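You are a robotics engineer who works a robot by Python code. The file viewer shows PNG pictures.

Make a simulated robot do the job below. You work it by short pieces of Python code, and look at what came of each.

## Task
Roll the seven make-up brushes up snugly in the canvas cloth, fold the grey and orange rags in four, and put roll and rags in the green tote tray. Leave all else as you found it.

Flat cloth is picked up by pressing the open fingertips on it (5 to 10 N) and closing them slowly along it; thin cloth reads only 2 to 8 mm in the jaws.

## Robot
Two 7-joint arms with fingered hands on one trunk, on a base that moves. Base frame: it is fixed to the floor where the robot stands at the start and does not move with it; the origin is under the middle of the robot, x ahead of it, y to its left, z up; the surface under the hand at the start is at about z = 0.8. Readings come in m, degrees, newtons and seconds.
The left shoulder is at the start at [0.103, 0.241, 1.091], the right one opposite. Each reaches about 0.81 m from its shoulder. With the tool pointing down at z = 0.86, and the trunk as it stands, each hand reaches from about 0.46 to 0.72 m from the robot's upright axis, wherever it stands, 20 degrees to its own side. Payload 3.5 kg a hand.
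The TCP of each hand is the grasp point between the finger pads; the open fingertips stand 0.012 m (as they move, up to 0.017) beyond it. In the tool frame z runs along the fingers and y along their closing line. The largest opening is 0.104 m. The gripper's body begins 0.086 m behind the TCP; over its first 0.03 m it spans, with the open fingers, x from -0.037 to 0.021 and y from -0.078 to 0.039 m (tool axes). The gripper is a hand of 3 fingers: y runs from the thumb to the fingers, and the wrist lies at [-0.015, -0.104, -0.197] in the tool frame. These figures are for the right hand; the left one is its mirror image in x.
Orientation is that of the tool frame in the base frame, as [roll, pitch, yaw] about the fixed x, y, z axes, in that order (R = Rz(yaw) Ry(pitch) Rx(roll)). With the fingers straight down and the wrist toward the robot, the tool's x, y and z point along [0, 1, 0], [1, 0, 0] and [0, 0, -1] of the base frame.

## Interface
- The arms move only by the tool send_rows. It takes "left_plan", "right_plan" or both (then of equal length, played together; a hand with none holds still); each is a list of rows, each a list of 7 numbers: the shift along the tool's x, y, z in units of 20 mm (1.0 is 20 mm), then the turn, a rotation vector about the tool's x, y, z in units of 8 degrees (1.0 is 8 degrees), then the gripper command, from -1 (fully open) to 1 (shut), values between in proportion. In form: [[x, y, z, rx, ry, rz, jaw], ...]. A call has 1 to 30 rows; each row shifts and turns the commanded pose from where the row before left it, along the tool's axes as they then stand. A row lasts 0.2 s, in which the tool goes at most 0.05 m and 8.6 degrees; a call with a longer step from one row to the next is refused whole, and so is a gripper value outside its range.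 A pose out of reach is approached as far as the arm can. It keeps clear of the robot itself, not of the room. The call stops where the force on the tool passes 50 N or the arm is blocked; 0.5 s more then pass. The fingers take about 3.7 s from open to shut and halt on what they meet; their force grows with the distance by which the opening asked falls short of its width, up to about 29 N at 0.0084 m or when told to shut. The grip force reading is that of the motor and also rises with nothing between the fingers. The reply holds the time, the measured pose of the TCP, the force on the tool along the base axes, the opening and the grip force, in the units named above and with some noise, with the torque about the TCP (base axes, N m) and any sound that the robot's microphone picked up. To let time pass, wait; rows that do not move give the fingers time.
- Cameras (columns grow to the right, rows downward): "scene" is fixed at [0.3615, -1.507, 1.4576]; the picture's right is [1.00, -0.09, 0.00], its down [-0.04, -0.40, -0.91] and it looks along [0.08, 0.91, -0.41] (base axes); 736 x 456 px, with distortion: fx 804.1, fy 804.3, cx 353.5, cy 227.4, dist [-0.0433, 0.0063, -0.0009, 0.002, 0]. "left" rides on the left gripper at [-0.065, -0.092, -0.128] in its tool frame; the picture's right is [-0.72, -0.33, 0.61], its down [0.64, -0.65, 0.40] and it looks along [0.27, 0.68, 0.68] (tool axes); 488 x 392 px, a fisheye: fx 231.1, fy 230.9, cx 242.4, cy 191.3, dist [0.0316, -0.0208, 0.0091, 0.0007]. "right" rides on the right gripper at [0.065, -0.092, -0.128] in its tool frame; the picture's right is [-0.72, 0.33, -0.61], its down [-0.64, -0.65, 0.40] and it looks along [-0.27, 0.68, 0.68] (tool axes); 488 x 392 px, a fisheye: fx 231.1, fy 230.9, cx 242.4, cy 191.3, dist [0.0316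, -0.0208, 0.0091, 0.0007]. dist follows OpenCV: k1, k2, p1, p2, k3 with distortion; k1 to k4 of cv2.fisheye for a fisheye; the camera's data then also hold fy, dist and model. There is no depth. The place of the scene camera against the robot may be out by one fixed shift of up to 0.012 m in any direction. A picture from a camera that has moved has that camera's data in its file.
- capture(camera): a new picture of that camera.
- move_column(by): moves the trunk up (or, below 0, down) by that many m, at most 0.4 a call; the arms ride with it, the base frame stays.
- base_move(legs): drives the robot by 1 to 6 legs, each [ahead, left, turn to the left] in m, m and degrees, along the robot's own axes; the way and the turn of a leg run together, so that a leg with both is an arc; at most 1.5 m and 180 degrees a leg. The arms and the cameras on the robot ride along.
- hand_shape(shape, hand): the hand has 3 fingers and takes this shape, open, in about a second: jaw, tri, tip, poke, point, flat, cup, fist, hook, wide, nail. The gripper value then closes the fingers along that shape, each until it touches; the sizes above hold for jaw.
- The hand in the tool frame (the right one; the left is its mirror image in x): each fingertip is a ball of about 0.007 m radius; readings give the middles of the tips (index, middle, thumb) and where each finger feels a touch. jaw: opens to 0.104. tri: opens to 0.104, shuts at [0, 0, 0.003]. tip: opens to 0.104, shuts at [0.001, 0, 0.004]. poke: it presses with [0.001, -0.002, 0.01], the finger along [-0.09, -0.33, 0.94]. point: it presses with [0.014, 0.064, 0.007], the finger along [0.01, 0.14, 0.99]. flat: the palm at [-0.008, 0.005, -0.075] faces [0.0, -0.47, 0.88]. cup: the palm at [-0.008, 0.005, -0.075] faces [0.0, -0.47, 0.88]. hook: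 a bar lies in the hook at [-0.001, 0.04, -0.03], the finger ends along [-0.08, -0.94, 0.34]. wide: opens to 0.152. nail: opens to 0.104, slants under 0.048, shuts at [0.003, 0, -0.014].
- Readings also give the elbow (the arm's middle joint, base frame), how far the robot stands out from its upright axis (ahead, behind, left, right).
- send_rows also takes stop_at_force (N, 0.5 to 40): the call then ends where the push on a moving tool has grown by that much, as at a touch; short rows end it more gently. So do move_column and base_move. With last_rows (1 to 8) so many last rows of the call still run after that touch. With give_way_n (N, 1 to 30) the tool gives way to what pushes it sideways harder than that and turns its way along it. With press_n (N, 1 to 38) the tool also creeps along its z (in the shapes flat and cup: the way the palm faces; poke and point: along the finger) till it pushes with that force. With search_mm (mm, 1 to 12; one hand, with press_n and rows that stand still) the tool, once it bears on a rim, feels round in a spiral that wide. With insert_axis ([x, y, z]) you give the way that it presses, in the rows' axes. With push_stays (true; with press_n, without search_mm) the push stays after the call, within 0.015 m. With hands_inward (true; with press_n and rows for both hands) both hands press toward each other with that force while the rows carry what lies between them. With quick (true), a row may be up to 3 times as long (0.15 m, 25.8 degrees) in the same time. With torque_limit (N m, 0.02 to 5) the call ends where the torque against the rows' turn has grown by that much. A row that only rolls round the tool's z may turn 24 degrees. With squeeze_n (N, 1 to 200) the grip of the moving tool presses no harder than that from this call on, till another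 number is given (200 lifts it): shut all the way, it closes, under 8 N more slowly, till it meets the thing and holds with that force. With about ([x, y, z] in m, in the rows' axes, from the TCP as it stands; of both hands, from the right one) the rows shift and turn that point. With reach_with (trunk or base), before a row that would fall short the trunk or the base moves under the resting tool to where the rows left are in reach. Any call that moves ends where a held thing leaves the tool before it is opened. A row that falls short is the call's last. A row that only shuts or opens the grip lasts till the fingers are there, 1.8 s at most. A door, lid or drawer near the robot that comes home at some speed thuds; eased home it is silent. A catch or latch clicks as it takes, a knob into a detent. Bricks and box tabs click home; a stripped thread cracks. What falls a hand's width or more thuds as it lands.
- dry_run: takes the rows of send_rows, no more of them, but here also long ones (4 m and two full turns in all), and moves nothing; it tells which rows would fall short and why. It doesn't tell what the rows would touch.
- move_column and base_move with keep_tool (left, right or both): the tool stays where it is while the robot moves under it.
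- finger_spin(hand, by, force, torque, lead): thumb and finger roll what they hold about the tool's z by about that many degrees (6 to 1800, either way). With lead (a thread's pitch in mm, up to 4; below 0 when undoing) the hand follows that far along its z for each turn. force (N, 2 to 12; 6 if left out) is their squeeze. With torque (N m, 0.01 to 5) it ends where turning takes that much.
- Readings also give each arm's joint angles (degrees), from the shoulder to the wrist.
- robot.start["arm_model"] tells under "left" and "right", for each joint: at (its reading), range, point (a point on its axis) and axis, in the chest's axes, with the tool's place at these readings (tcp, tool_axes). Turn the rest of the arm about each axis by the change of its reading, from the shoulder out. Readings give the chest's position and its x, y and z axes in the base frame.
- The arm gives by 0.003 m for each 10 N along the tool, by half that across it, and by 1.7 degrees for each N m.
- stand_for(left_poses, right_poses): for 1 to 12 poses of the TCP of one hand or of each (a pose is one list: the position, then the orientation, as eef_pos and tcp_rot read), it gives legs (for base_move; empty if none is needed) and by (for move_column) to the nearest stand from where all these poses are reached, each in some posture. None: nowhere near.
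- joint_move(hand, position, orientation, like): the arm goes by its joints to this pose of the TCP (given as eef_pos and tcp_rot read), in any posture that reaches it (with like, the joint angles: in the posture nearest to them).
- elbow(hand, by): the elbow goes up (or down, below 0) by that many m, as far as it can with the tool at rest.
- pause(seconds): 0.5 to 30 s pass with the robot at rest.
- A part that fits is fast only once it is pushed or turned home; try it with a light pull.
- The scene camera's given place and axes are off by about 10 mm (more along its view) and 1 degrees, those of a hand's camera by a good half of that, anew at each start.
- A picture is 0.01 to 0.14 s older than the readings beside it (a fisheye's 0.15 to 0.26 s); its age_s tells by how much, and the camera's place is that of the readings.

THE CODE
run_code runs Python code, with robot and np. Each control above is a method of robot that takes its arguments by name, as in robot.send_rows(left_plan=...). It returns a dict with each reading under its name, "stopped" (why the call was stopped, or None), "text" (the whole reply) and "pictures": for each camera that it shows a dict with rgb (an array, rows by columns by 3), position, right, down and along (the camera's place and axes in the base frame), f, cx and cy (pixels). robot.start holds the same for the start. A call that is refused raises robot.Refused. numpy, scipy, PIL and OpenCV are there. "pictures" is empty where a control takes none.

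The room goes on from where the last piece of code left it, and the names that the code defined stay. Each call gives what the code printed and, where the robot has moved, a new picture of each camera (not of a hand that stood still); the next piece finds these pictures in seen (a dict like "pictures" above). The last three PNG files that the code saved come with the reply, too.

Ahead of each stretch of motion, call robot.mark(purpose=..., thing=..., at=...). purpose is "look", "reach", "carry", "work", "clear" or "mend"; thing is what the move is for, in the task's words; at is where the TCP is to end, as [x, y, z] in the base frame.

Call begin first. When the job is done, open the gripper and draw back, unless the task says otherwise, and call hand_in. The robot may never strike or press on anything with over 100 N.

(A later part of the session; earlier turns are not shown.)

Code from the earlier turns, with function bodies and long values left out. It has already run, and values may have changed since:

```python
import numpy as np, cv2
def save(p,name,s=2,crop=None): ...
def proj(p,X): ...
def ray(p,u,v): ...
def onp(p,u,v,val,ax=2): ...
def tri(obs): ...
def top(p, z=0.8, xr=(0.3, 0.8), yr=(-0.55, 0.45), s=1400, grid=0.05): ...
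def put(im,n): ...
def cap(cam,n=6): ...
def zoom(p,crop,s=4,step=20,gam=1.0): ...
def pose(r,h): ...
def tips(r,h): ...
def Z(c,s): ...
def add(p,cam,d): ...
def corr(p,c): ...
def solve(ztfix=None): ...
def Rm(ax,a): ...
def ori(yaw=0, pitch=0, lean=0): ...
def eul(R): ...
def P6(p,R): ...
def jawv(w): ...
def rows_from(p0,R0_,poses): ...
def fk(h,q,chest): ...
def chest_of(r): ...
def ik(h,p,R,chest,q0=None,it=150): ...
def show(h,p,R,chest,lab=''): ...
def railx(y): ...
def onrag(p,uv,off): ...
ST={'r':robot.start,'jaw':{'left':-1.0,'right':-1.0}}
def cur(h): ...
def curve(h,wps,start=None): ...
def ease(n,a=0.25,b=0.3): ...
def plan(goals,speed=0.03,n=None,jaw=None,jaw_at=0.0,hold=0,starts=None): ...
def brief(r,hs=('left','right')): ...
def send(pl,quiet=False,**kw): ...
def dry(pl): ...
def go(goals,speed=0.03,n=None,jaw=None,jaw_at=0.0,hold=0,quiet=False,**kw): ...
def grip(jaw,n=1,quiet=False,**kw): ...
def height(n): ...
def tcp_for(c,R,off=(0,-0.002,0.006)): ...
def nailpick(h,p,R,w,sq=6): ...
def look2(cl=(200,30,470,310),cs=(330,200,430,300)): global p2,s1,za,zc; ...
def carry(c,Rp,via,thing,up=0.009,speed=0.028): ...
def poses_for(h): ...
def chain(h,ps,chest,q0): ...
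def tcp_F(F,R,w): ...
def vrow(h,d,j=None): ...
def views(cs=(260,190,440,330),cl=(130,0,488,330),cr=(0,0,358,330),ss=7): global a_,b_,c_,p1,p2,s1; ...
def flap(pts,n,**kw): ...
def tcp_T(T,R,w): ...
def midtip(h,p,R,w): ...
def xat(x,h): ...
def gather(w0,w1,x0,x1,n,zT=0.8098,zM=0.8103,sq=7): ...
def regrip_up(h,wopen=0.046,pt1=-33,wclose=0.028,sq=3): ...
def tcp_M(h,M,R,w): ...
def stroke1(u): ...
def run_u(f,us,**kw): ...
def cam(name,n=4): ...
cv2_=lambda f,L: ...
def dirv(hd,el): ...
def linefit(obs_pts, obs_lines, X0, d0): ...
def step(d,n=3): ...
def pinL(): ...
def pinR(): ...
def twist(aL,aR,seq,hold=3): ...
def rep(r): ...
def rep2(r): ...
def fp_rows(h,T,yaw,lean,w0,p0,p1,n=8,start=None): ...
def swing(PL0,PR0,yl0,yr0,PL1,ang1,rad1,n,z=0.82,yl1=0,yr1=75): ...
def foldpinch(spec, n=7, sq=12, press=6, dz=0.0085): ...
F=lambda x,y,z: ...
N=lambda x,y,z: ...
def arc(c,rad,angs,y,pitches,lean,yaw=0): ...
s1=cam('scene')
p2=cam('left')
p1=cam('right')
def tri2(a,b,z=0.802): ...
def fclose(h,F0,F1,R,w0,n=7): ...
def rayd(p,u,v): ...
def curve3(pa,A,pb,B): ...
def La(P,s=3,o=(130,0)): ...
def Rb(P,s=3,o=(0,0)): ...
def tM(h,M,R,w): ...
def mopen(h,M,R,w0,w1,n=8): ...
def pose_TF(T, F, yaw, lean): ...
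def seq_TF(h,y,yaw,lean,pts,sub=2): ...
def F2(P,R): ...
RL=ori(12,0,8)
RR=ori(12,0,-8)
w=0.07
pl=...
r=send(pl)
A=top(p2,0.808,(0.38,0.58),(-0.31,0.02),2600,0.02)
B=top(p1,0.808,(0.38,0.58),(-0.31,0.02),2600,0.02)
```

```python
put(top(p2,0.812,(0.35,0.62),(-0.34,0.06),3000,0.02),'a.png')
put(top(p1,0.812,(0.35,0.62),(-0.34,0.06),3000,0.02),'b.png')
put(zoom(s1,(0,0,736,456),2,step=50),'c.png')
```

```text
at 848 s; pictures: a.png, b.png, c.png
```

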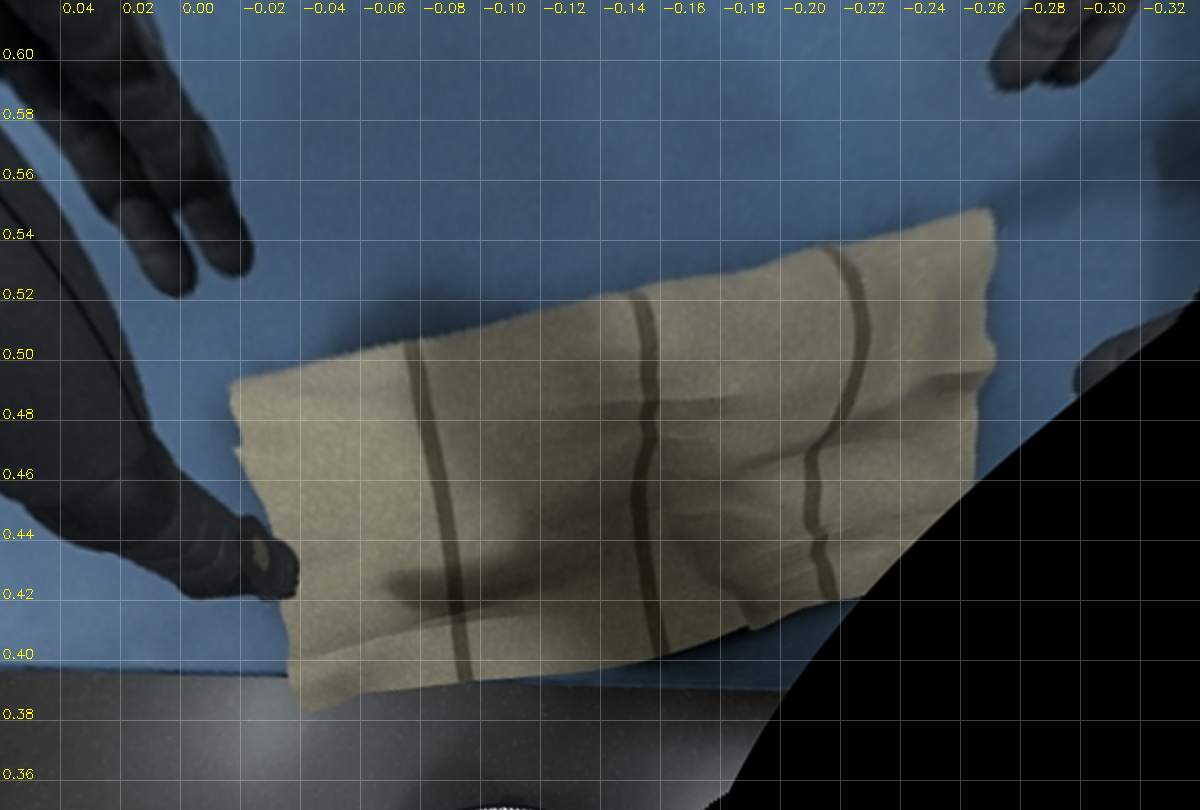

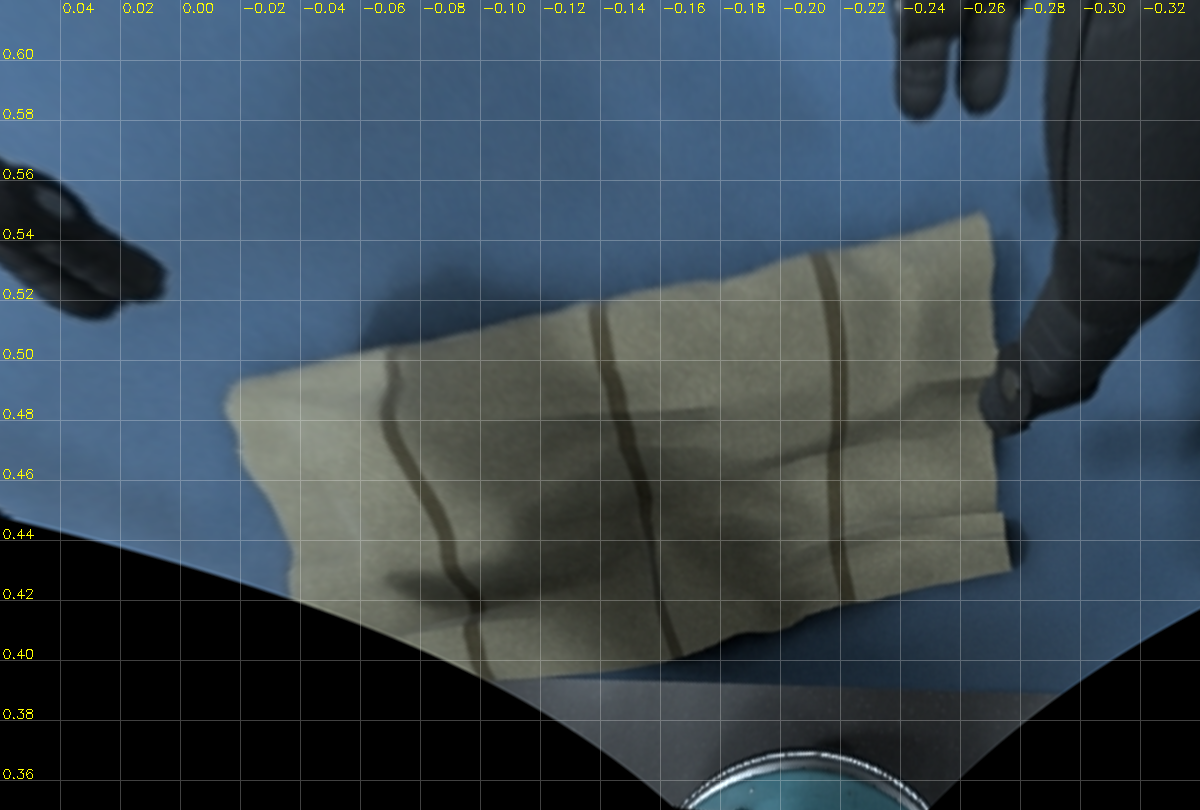

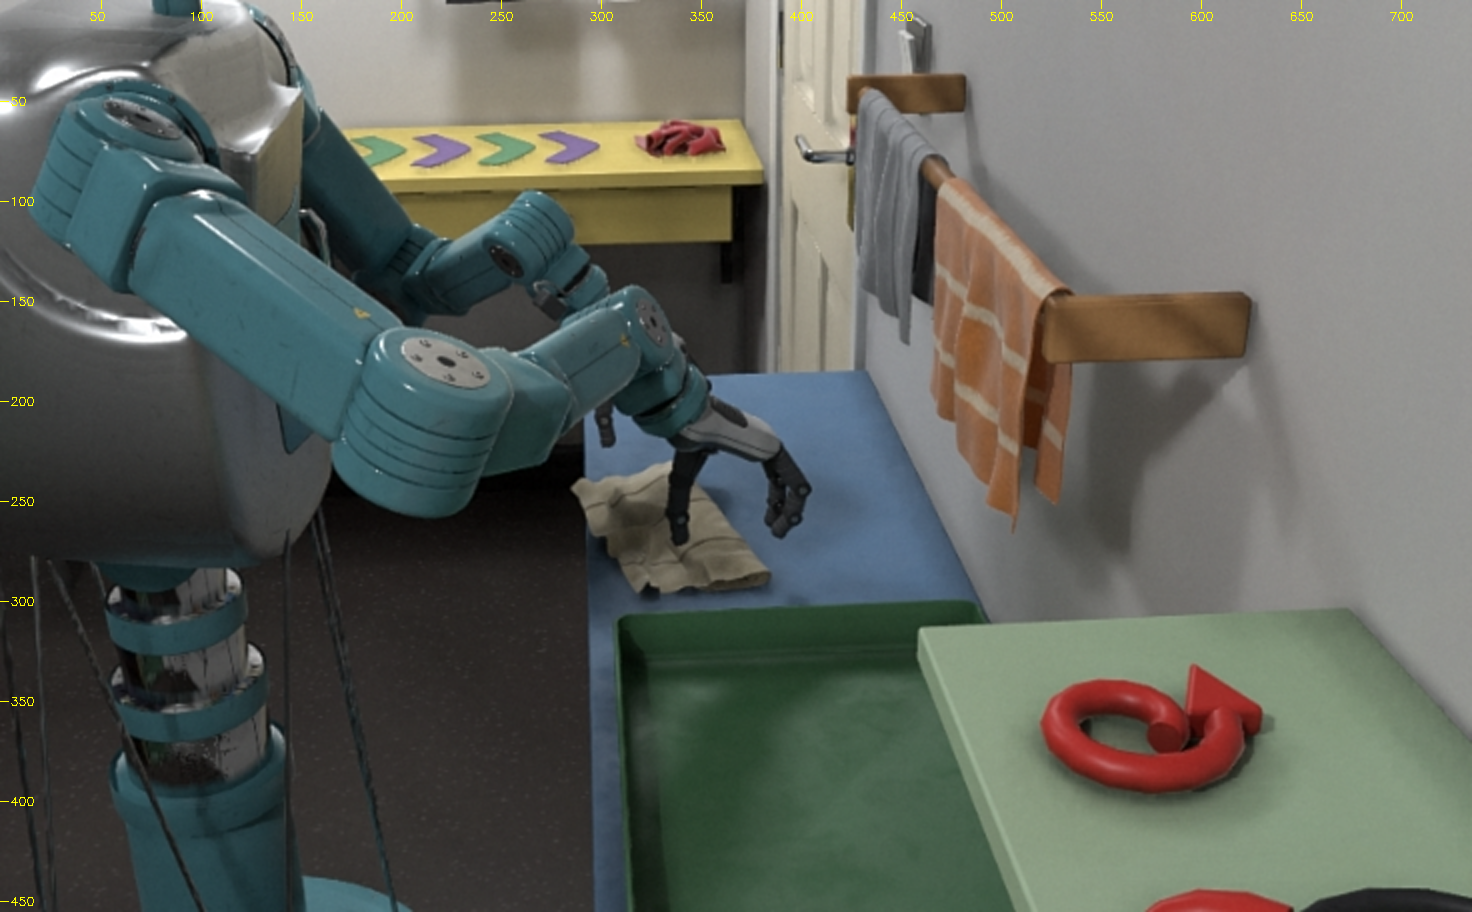

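```python
RL=ori(11,-1,4);RR=ori(7,-1,-4)
wL=0.066;wR=0.068
PL=np.array([0.4685,-0.0375,0.8125]);PR=np.array([0.5195,-0.2555,0.8125])
robot.mark(purpose='reach',thing='canvas roll with the brushes',at=[float(a) for a in PR])
r=go({'left':[(PL+[0,0,0.02],RL),(PL,RL)],'right':[(PR+[0,0,0.02],RR),(PR,RR)]},n=8,jaw={'left':jawv(wL),'right':jawv(wR)},hold=2,stop_at_force=8)
for h in ('left','right'): print(h, tips(r,h))
views()
```

```text
t=850.1 stopped=None
 l p=[ 0.4689 -0.038   0.8136] rot=[179.1, 3.7, 101.2] F=[0.4, -0.1, 3.3] open=0.0662 ff=0.0 q=[ 32  23 -53 114   0 -91  67]
 r p=[ 0.5197 -0.2551  0.8125] rot=[179.0, -4.4, 97.1] F=[0.4, -0.1, 0.8] open=0.0659 ff=0.1 q=[ 64  38 -85 105  26 -63  73]
 extra {'left_mean force': [0.49, 0.02, 3.31], 'right_mean force': [0.59, -0.01, 0.58], "left joints allow a turn about the tool's z of": [240.0, -50.0], "right joints allow a turn about the tool's z of": [150.0, -40.0]}
left [[ 0.5092 -0.0363  0.8105]
 [ 0.5065 -0.0196  0.8102]
 [ 0.4287 -0.0456  0.8101]]
right [[ 0.5588 -0.2438  0.8099]
 [ 0.5614 -0.2607  0.809 ]
 [ 0.4779 -0.2599  0.8089]]
at 851 s; pictures: scene, right, left, a.png, b.png, c.png
```

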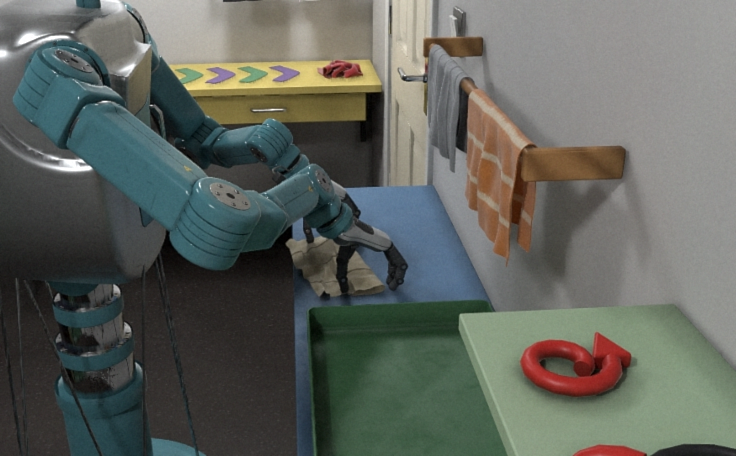

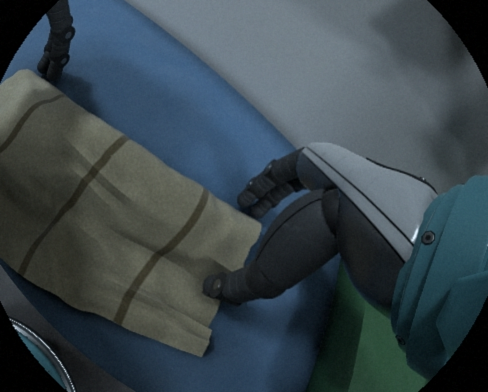

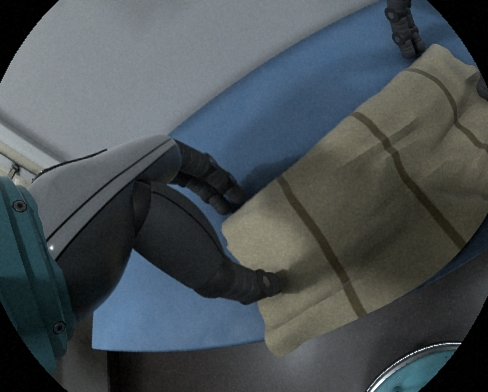

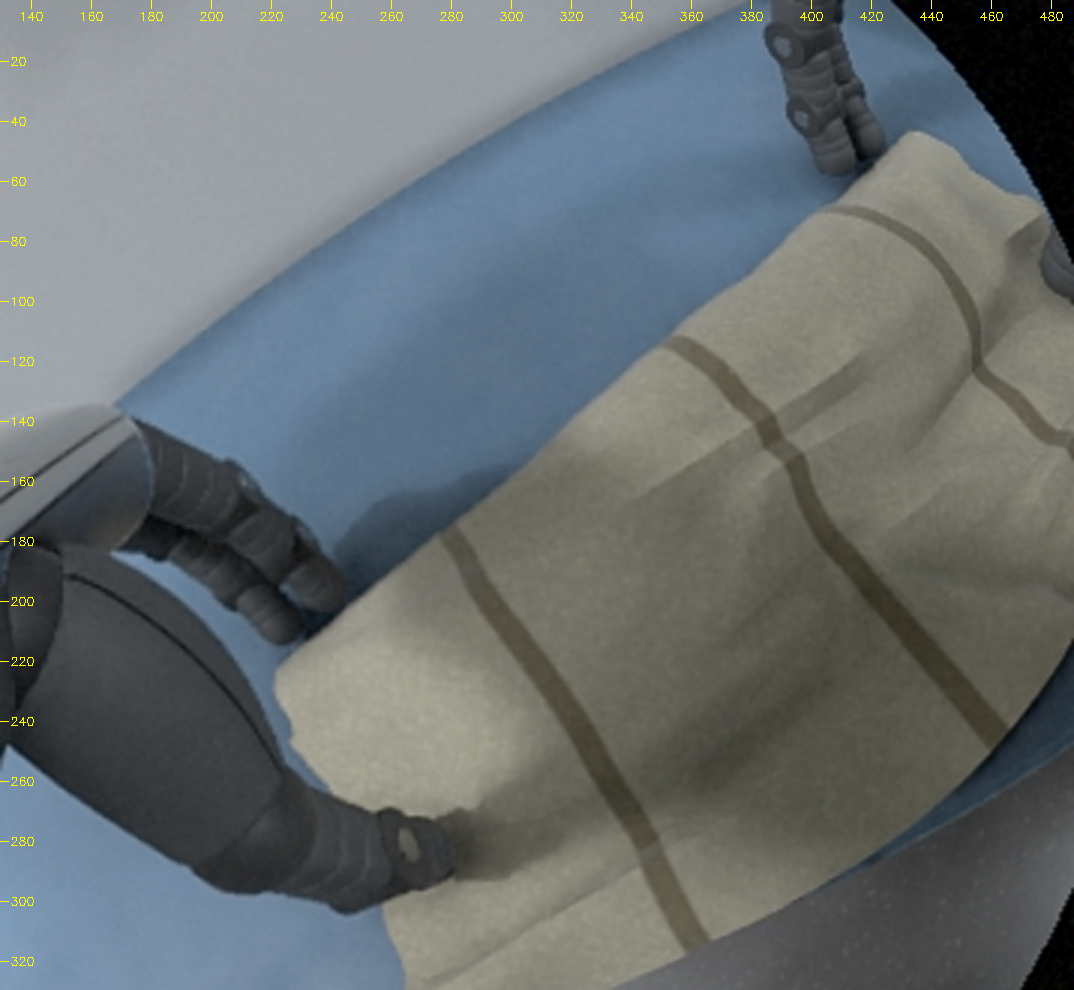

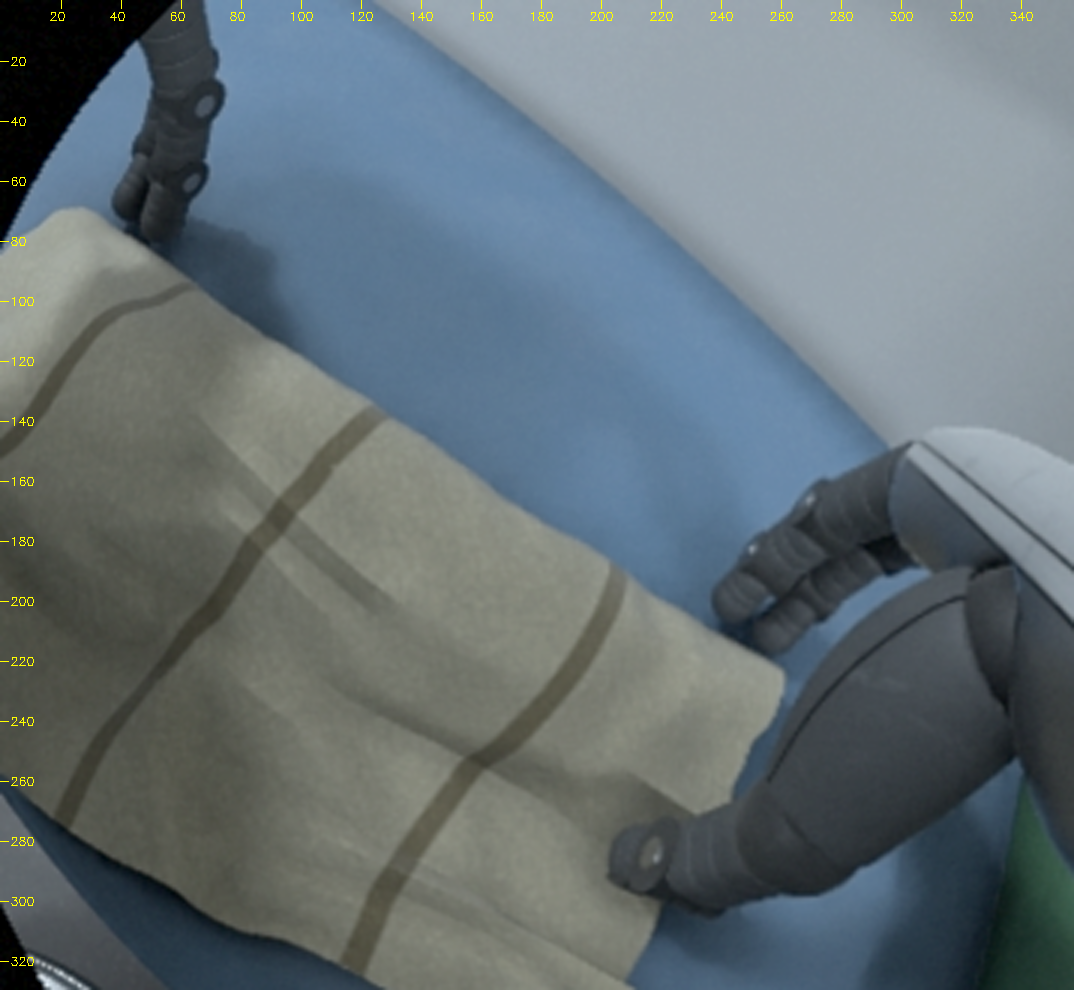

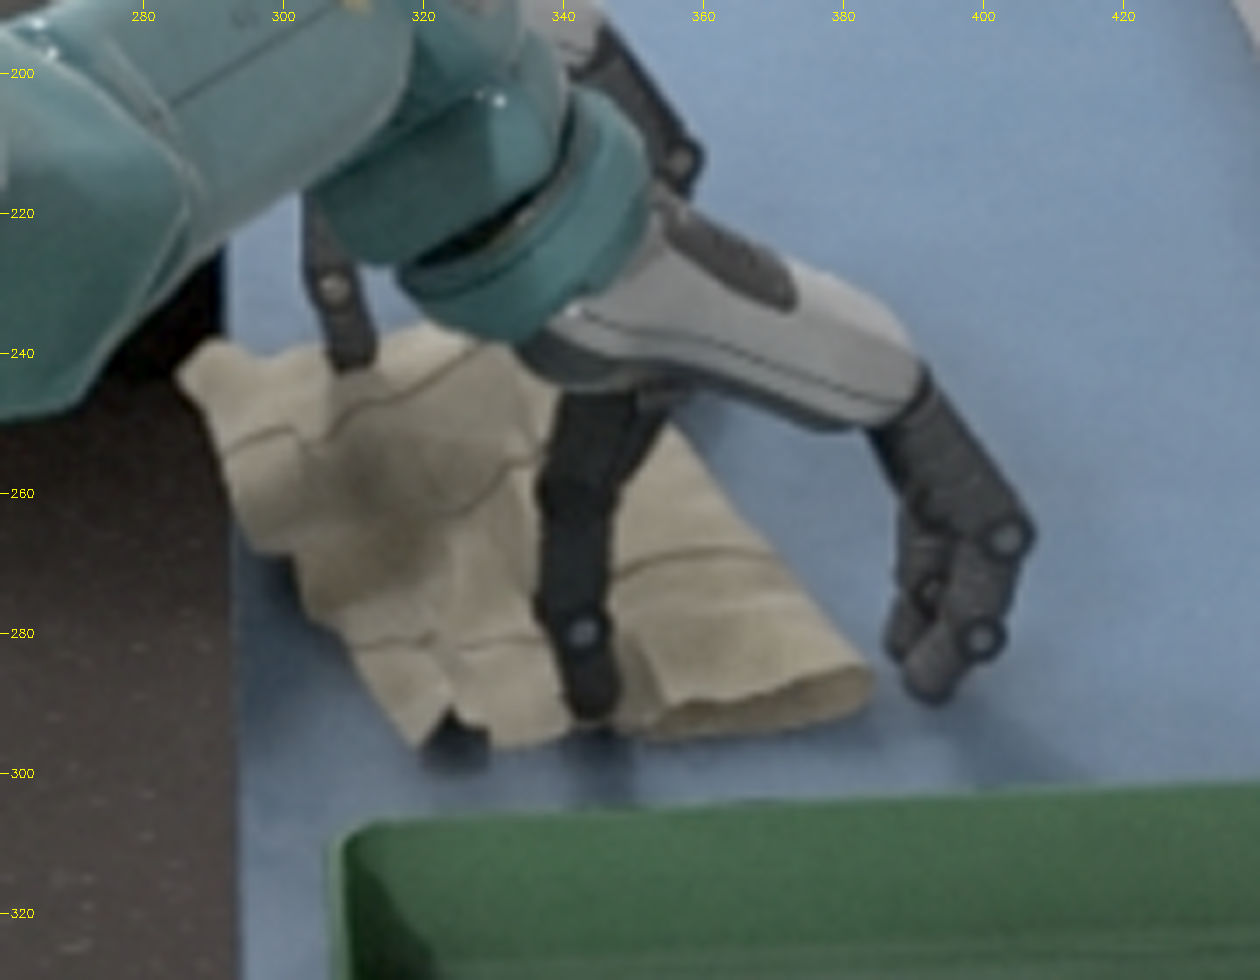

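```python
robot.mark(purpose='work',thing='canvas roll with the brushes',at=[0.516,-0.251,0.811])
def closing(h,P0,P1,R0_,R1_,w0,w1,n,zfirst=True):
    ps=[]
    from scipy.spatial.transform import Rotation as Rot, Slerp
    sl=Slerp([0,1],Rot.from_matrix([R0_,R1_]))
    for i in range(1,n+1):
        u=i/n;p=np.array(P0)+(np.array(P1)-np.array(P0))*u
        if zfirst: p[2]=P1[2]
        ps.append((p,sl(u).as_matrix(),jawv(w0+(w1-w0)*u)))
    return ps
PL1=np.array([0.4685,-0.041,0.8125]);PR1=np.array([0.517,-0.252,0.811])
pl={'left_plan':rows_from(*cur('left'),closing('left',PL,PL1,RL,ori(11,0,4),wL,0.026,8)),
    'right_plan':rows_from(*cur('right'),closing('right',PR,PR1,RR,ori(7,-0.5,-4),wR,0.026,8))}
r=send(pl,squeeze_n=8)
for h in ('left','right'): print(h, tips(r,h))
views()
```

```text
t=852.7 stopped=None
 l p=[ 0.4679 -0.0405  0.8121] rot=[179.8, 4.1, 100.9] F=[-0.1, 0.9, 3.0] open=0.0296 ff=8.0 q=[ 33  23 -53 113   2 -90  68]
 r p=[ 0.517  -0.2518  0.8116] rot=[179.1, -4.0, 97.1] F=[0.8, 0.8, 1.1] open=0.0248 ff=3.9 q=[ 64  37 -85 105  25 -64  74]
 extra {"left joints allow a turn about the tool's z of": [240.0, -50.0], "right joints allow a turn about the tool's z of": [150.0, -40.0]}
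left [[ 0.484  -0.043   0.8105]
 [ 0.4852 -0.0262  0.8081]
 [ 0.4493 -0.0442  0.8113]]
right [[ 0.5314 -0.2443  0.8088]
 [ 0.537  -0.2597  0.8078]
 [ 0.5047 -0.2517  0.8104]]
at 853 s; pictures: scene, right, left, a.png, b.png, c.png
```

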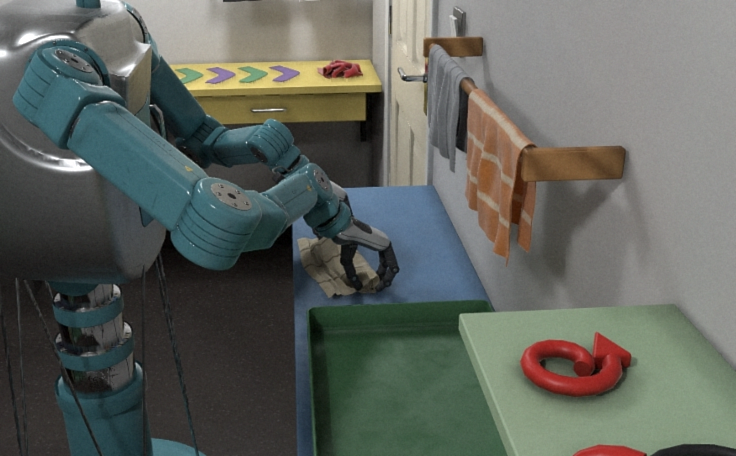

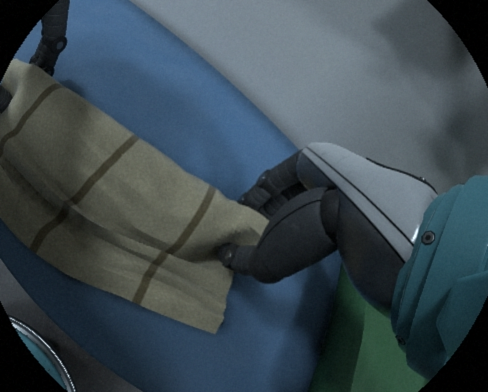

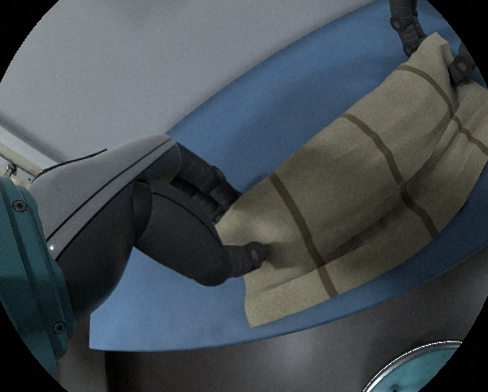

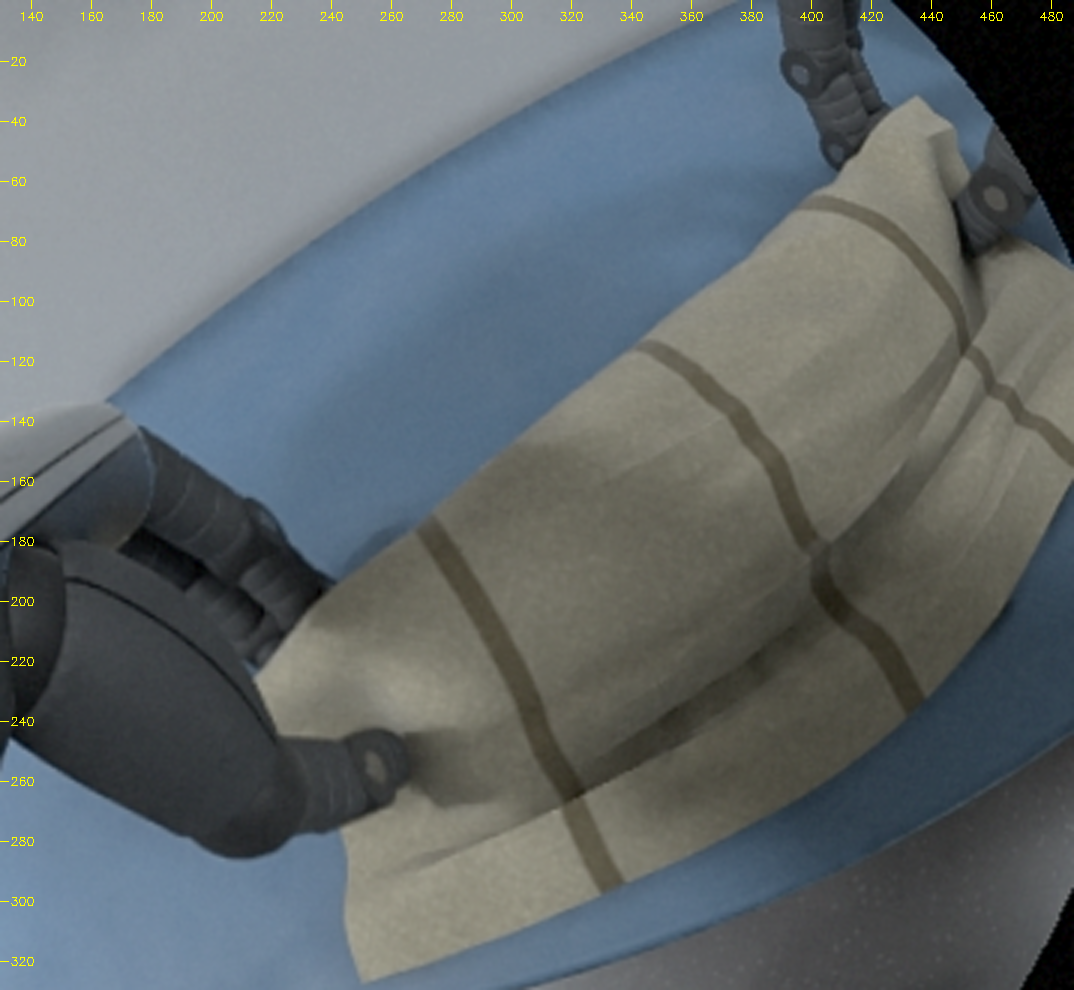

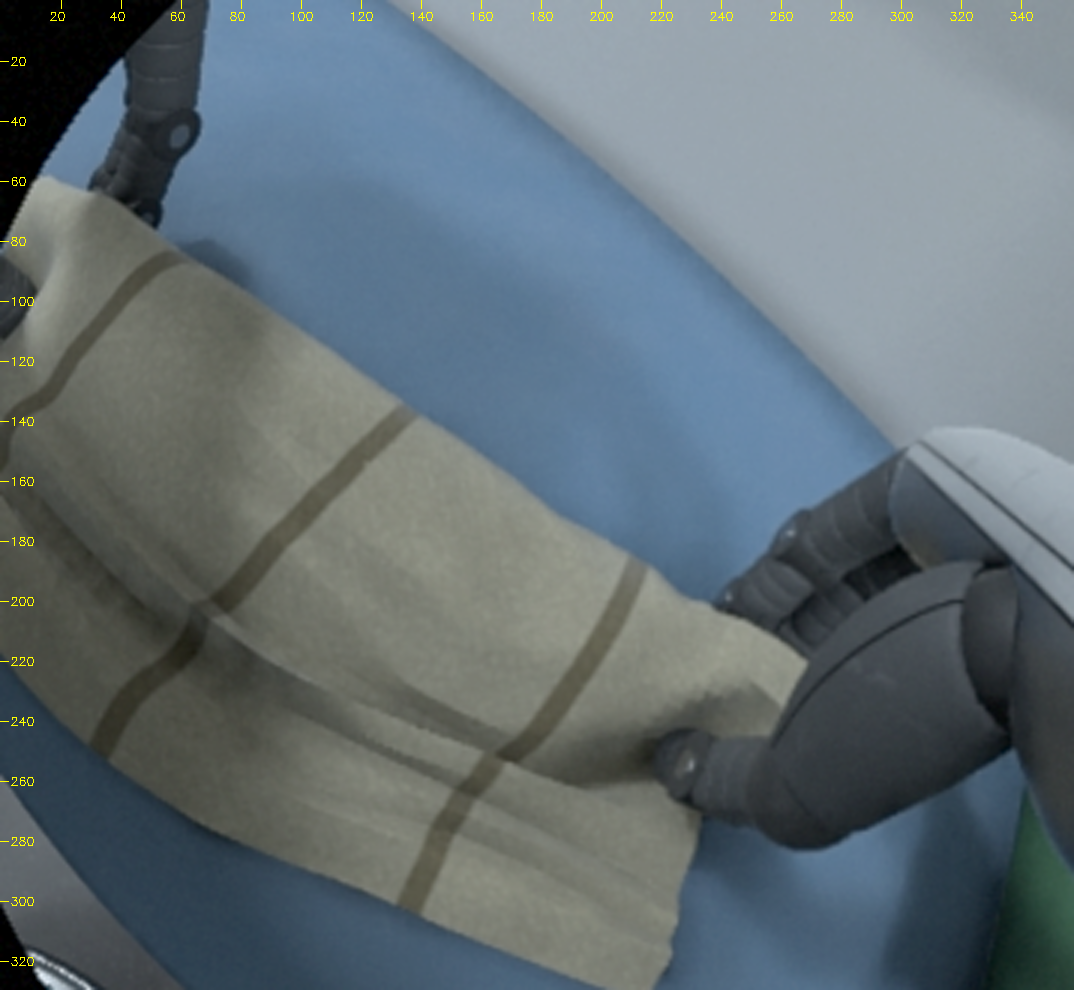

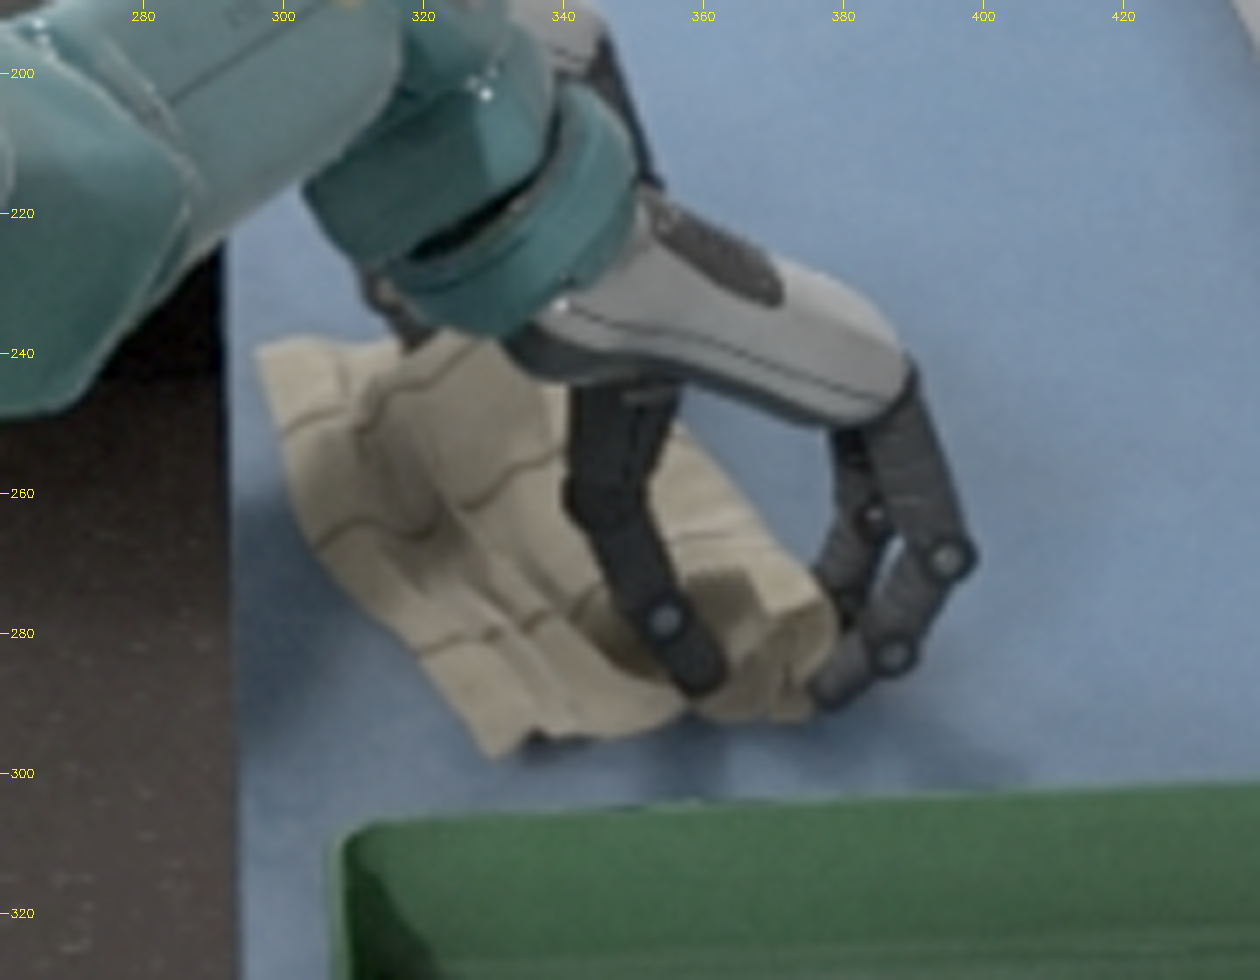

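```python
PL2=np.array([0.4685,-0.0425,0.8115]);PR2=np.array([0.517,-0.250,0.8105])
pl={'left_plan':rows_from(*cur('left'),[(PL2,ori(11,0,4),1.0)]*6),
    'right_plan':rows_from(*cur('right'),[(PR2,ori(7,-0.5,-4),1.0)]*6)}
r=send(pl,squeeze_n=12)
for h in ('left','right'): print(h, tips(r,h), r.get(h+'_touch'))
print([k for k in r.keys()])
views()
```

```text
t=855.0 stopped=None
 l p=[ 0.4695 -0.0426  0.8134] rot=[179.5, 4.2, 101.1] F=[1.6, 0.8, 6.8] open=0.0107 ff=6.3 q=[ 33  23 -53 113   1 -90  68]
 r p=[ 0.5172 -0.2498  0.8113] rot=[179.5, -4.0, 97.0] F=[0.9, -0.5, 3.3] open=0.0107 ff=11.7 q=[ 64  37 -85 105  26 -64  73]
 extra {'left_mean force': [0.82, 1.13, 5.23], 'left_touch': [[-0.006, 0.0036, 0.0054], None, [-0.0004, -0.0067, 0.0042]], 'right_mean force': [0.87, -0.66, 2.59], 'right_touch': [None, [-0.0144, 0.0075, 0.0106], None], "left joints allow a turn about the tool's z of": [240.0, -50.0], "right joints allow a turn about the tool's z of": [150.0, -40.0]}
left [[ 0.4799 -0.046   0.8094]
 [ 0.4752 -0.0305  0.8108]
 [ 0.4576 -0.0464  0.8113]] [[-0.006, 0.0036, 0.0054], None, [-0.0004, -0.0067, 0.0042]]
right [[ 0.5266 -0.2426  0.8089]
 [ 0.5279 -0.2594  0.8079]
 [ 0.5117 -0.2502  0.811 ]] [None, [-0.0144, 0.0075, 0.0106], None]
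['stopped', 'text', 'time', 'left_eef_pos', 'left_tcp_rot', 'left_force', 'left_mean force', 'left_torque', 'left_opening', 'left_finger_force', 'left_shape', 'left_fingertips', 'left_touch', 'left_joint angles', 'left_elbow', 'right_eef_pos', 'right_tcp_rot', 'right_force', 'right_mean force', 'right_torque', 'right_opening', 'right_finger_force', 'right_shape', 'right_fingertips', 'right_touch', 'right_joint angles', 'right_elbow', "left joints allow a turn about the tool's z of", "right joints allow a turn about the tool's z of", 'trunk travel left (down, up)', 'robot x, y, heading', 'stands out', 'chest position', 'chest axes', 'pictures']
at 855 s; pictures: scene, right, left, a.png, b.png, c.png
```

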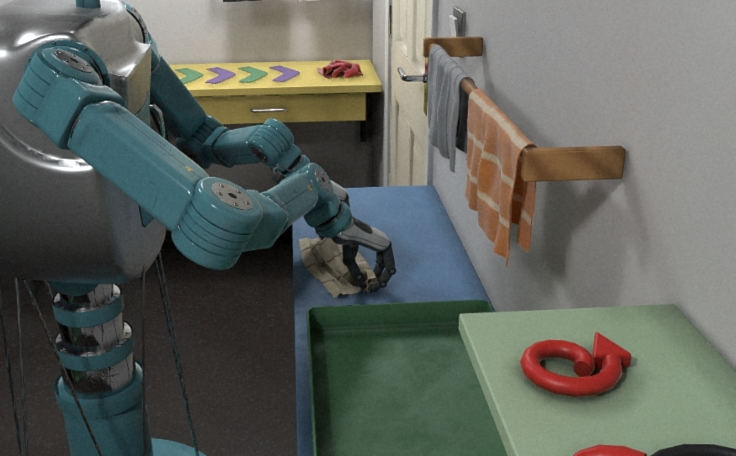

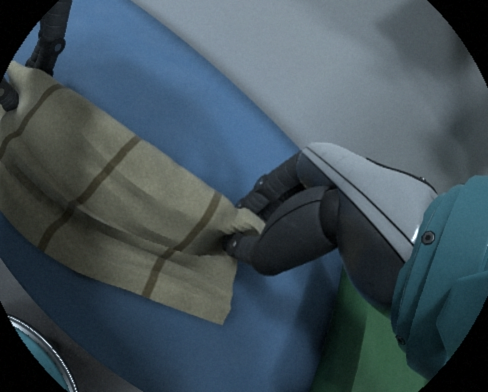

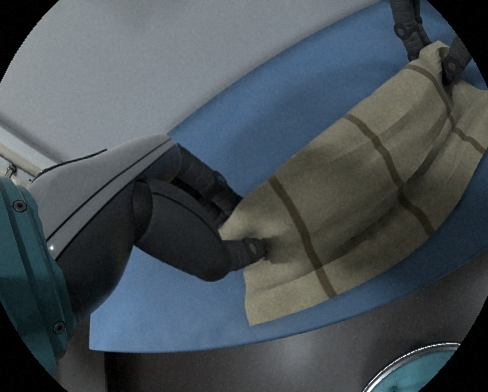

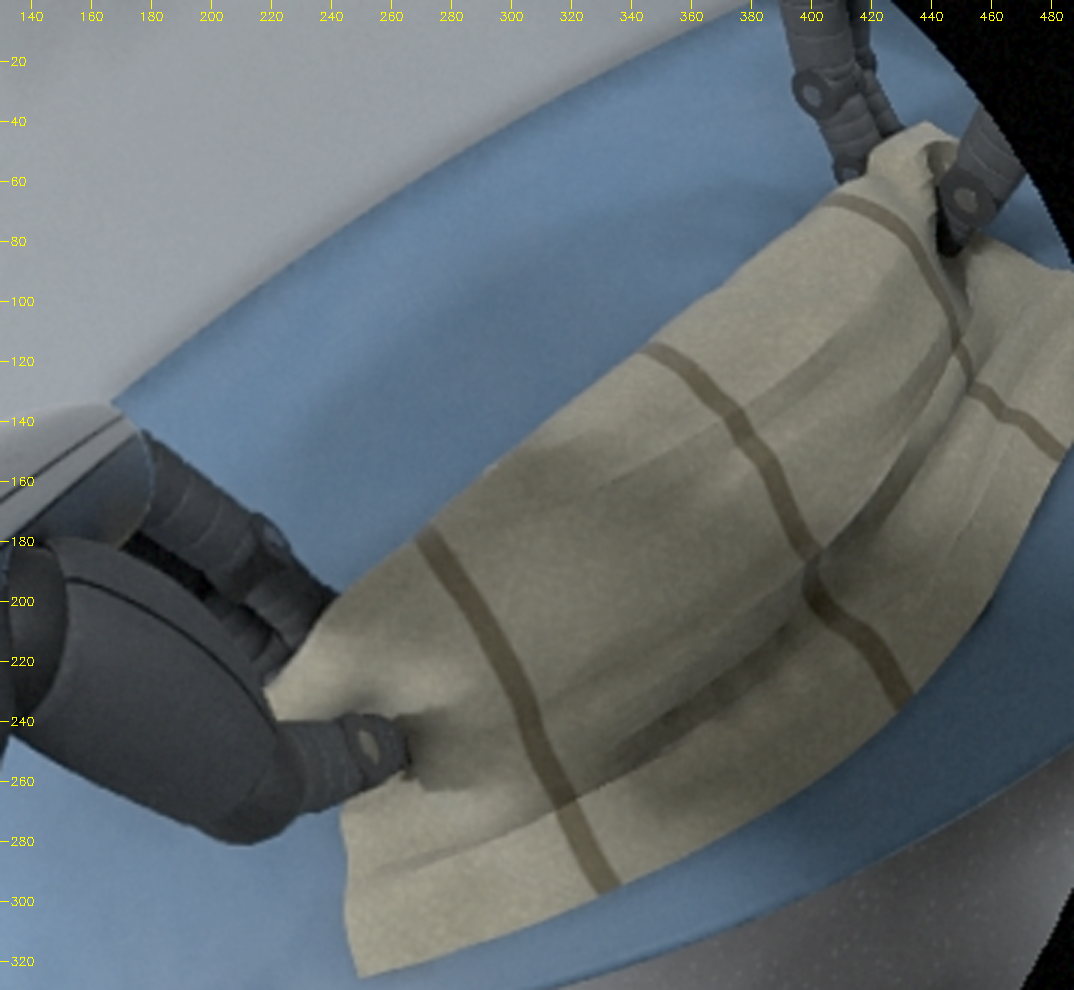

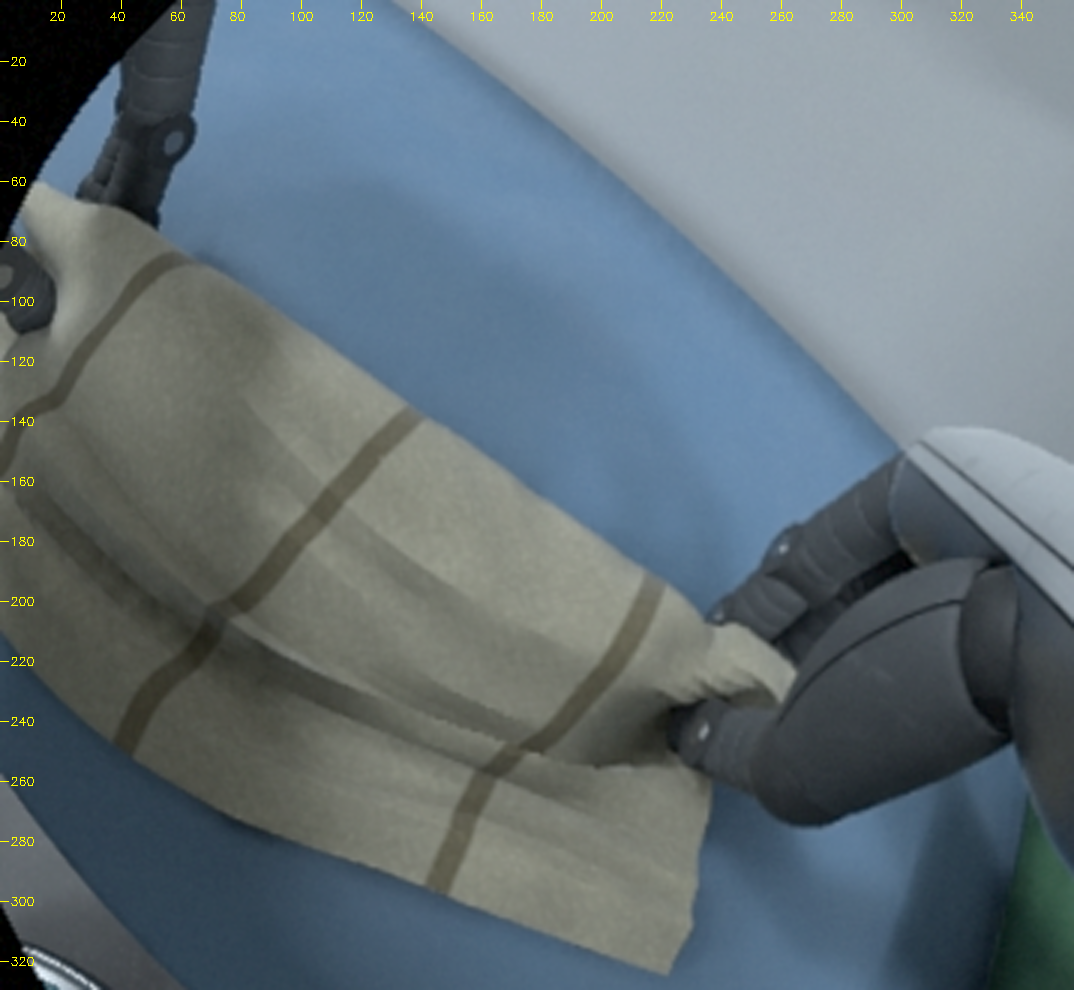

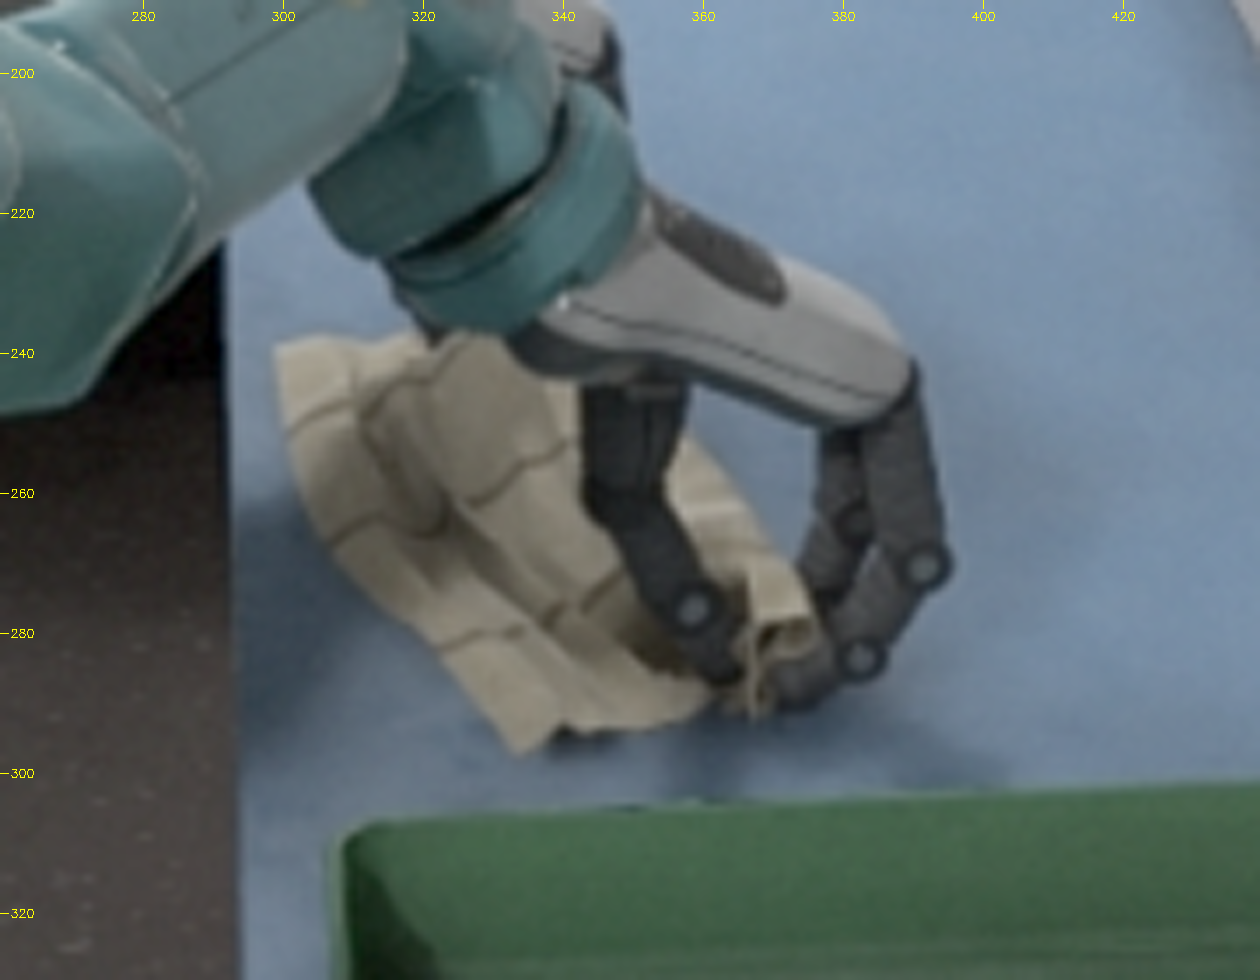

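```python
robot.mark(purpose='work',thing='canvas roll with the brushes',at=[0.52,-0.25,0.835])
r=go({'left':[(np.array([0.475,-0.0425,0.836]),ori(10,0,4))],'right':[(np.array([0.520,-0.2505,0.835]),ori(7,0,-4))]},n=6,hold=1)
for h in ('left','right'): print(h, tips(r,h), r.get(h+'_touch'))
views()
```

```text
t=857.3 stopped=None
 l p=[ 0.4749 -0.0426  0.8334] rot=[-179.5, 4.0, 99.8] F=[0.3, 0.1, -0.3] open=0.0030 ff=12.2 q=[ 35  22 -52 114   5 -93  65]
 r p=[ 0.52   -0.2507  0.8337] rot=[-179.9, -3.6, 97.0] F=[0.3, 0.1, -0.4] open=0.0100 ff=11.6 q=[ 68  37 -85 106  30 -66  73]
 extra {"left joints allow a turn about the tool's z of": [240.0, -50.0], "right joints allow a turn about the tool's z of": [150.0, -50.0]}
left [[ 0.4803 -0.0478  0.8296]
 [ 0.4773 -0.031   0.831 ]
 [ 0.4663 -0.0441  0.8312]] None
right [[ 0.5287 -0.244   0.8313]
 [ 0.5306 -0.2603  0.8303]
 [ 0.5152 -0.25    0.833 ]] None
at 857 s; pictures: scene, right, left, a.png, b.png, c.png
```

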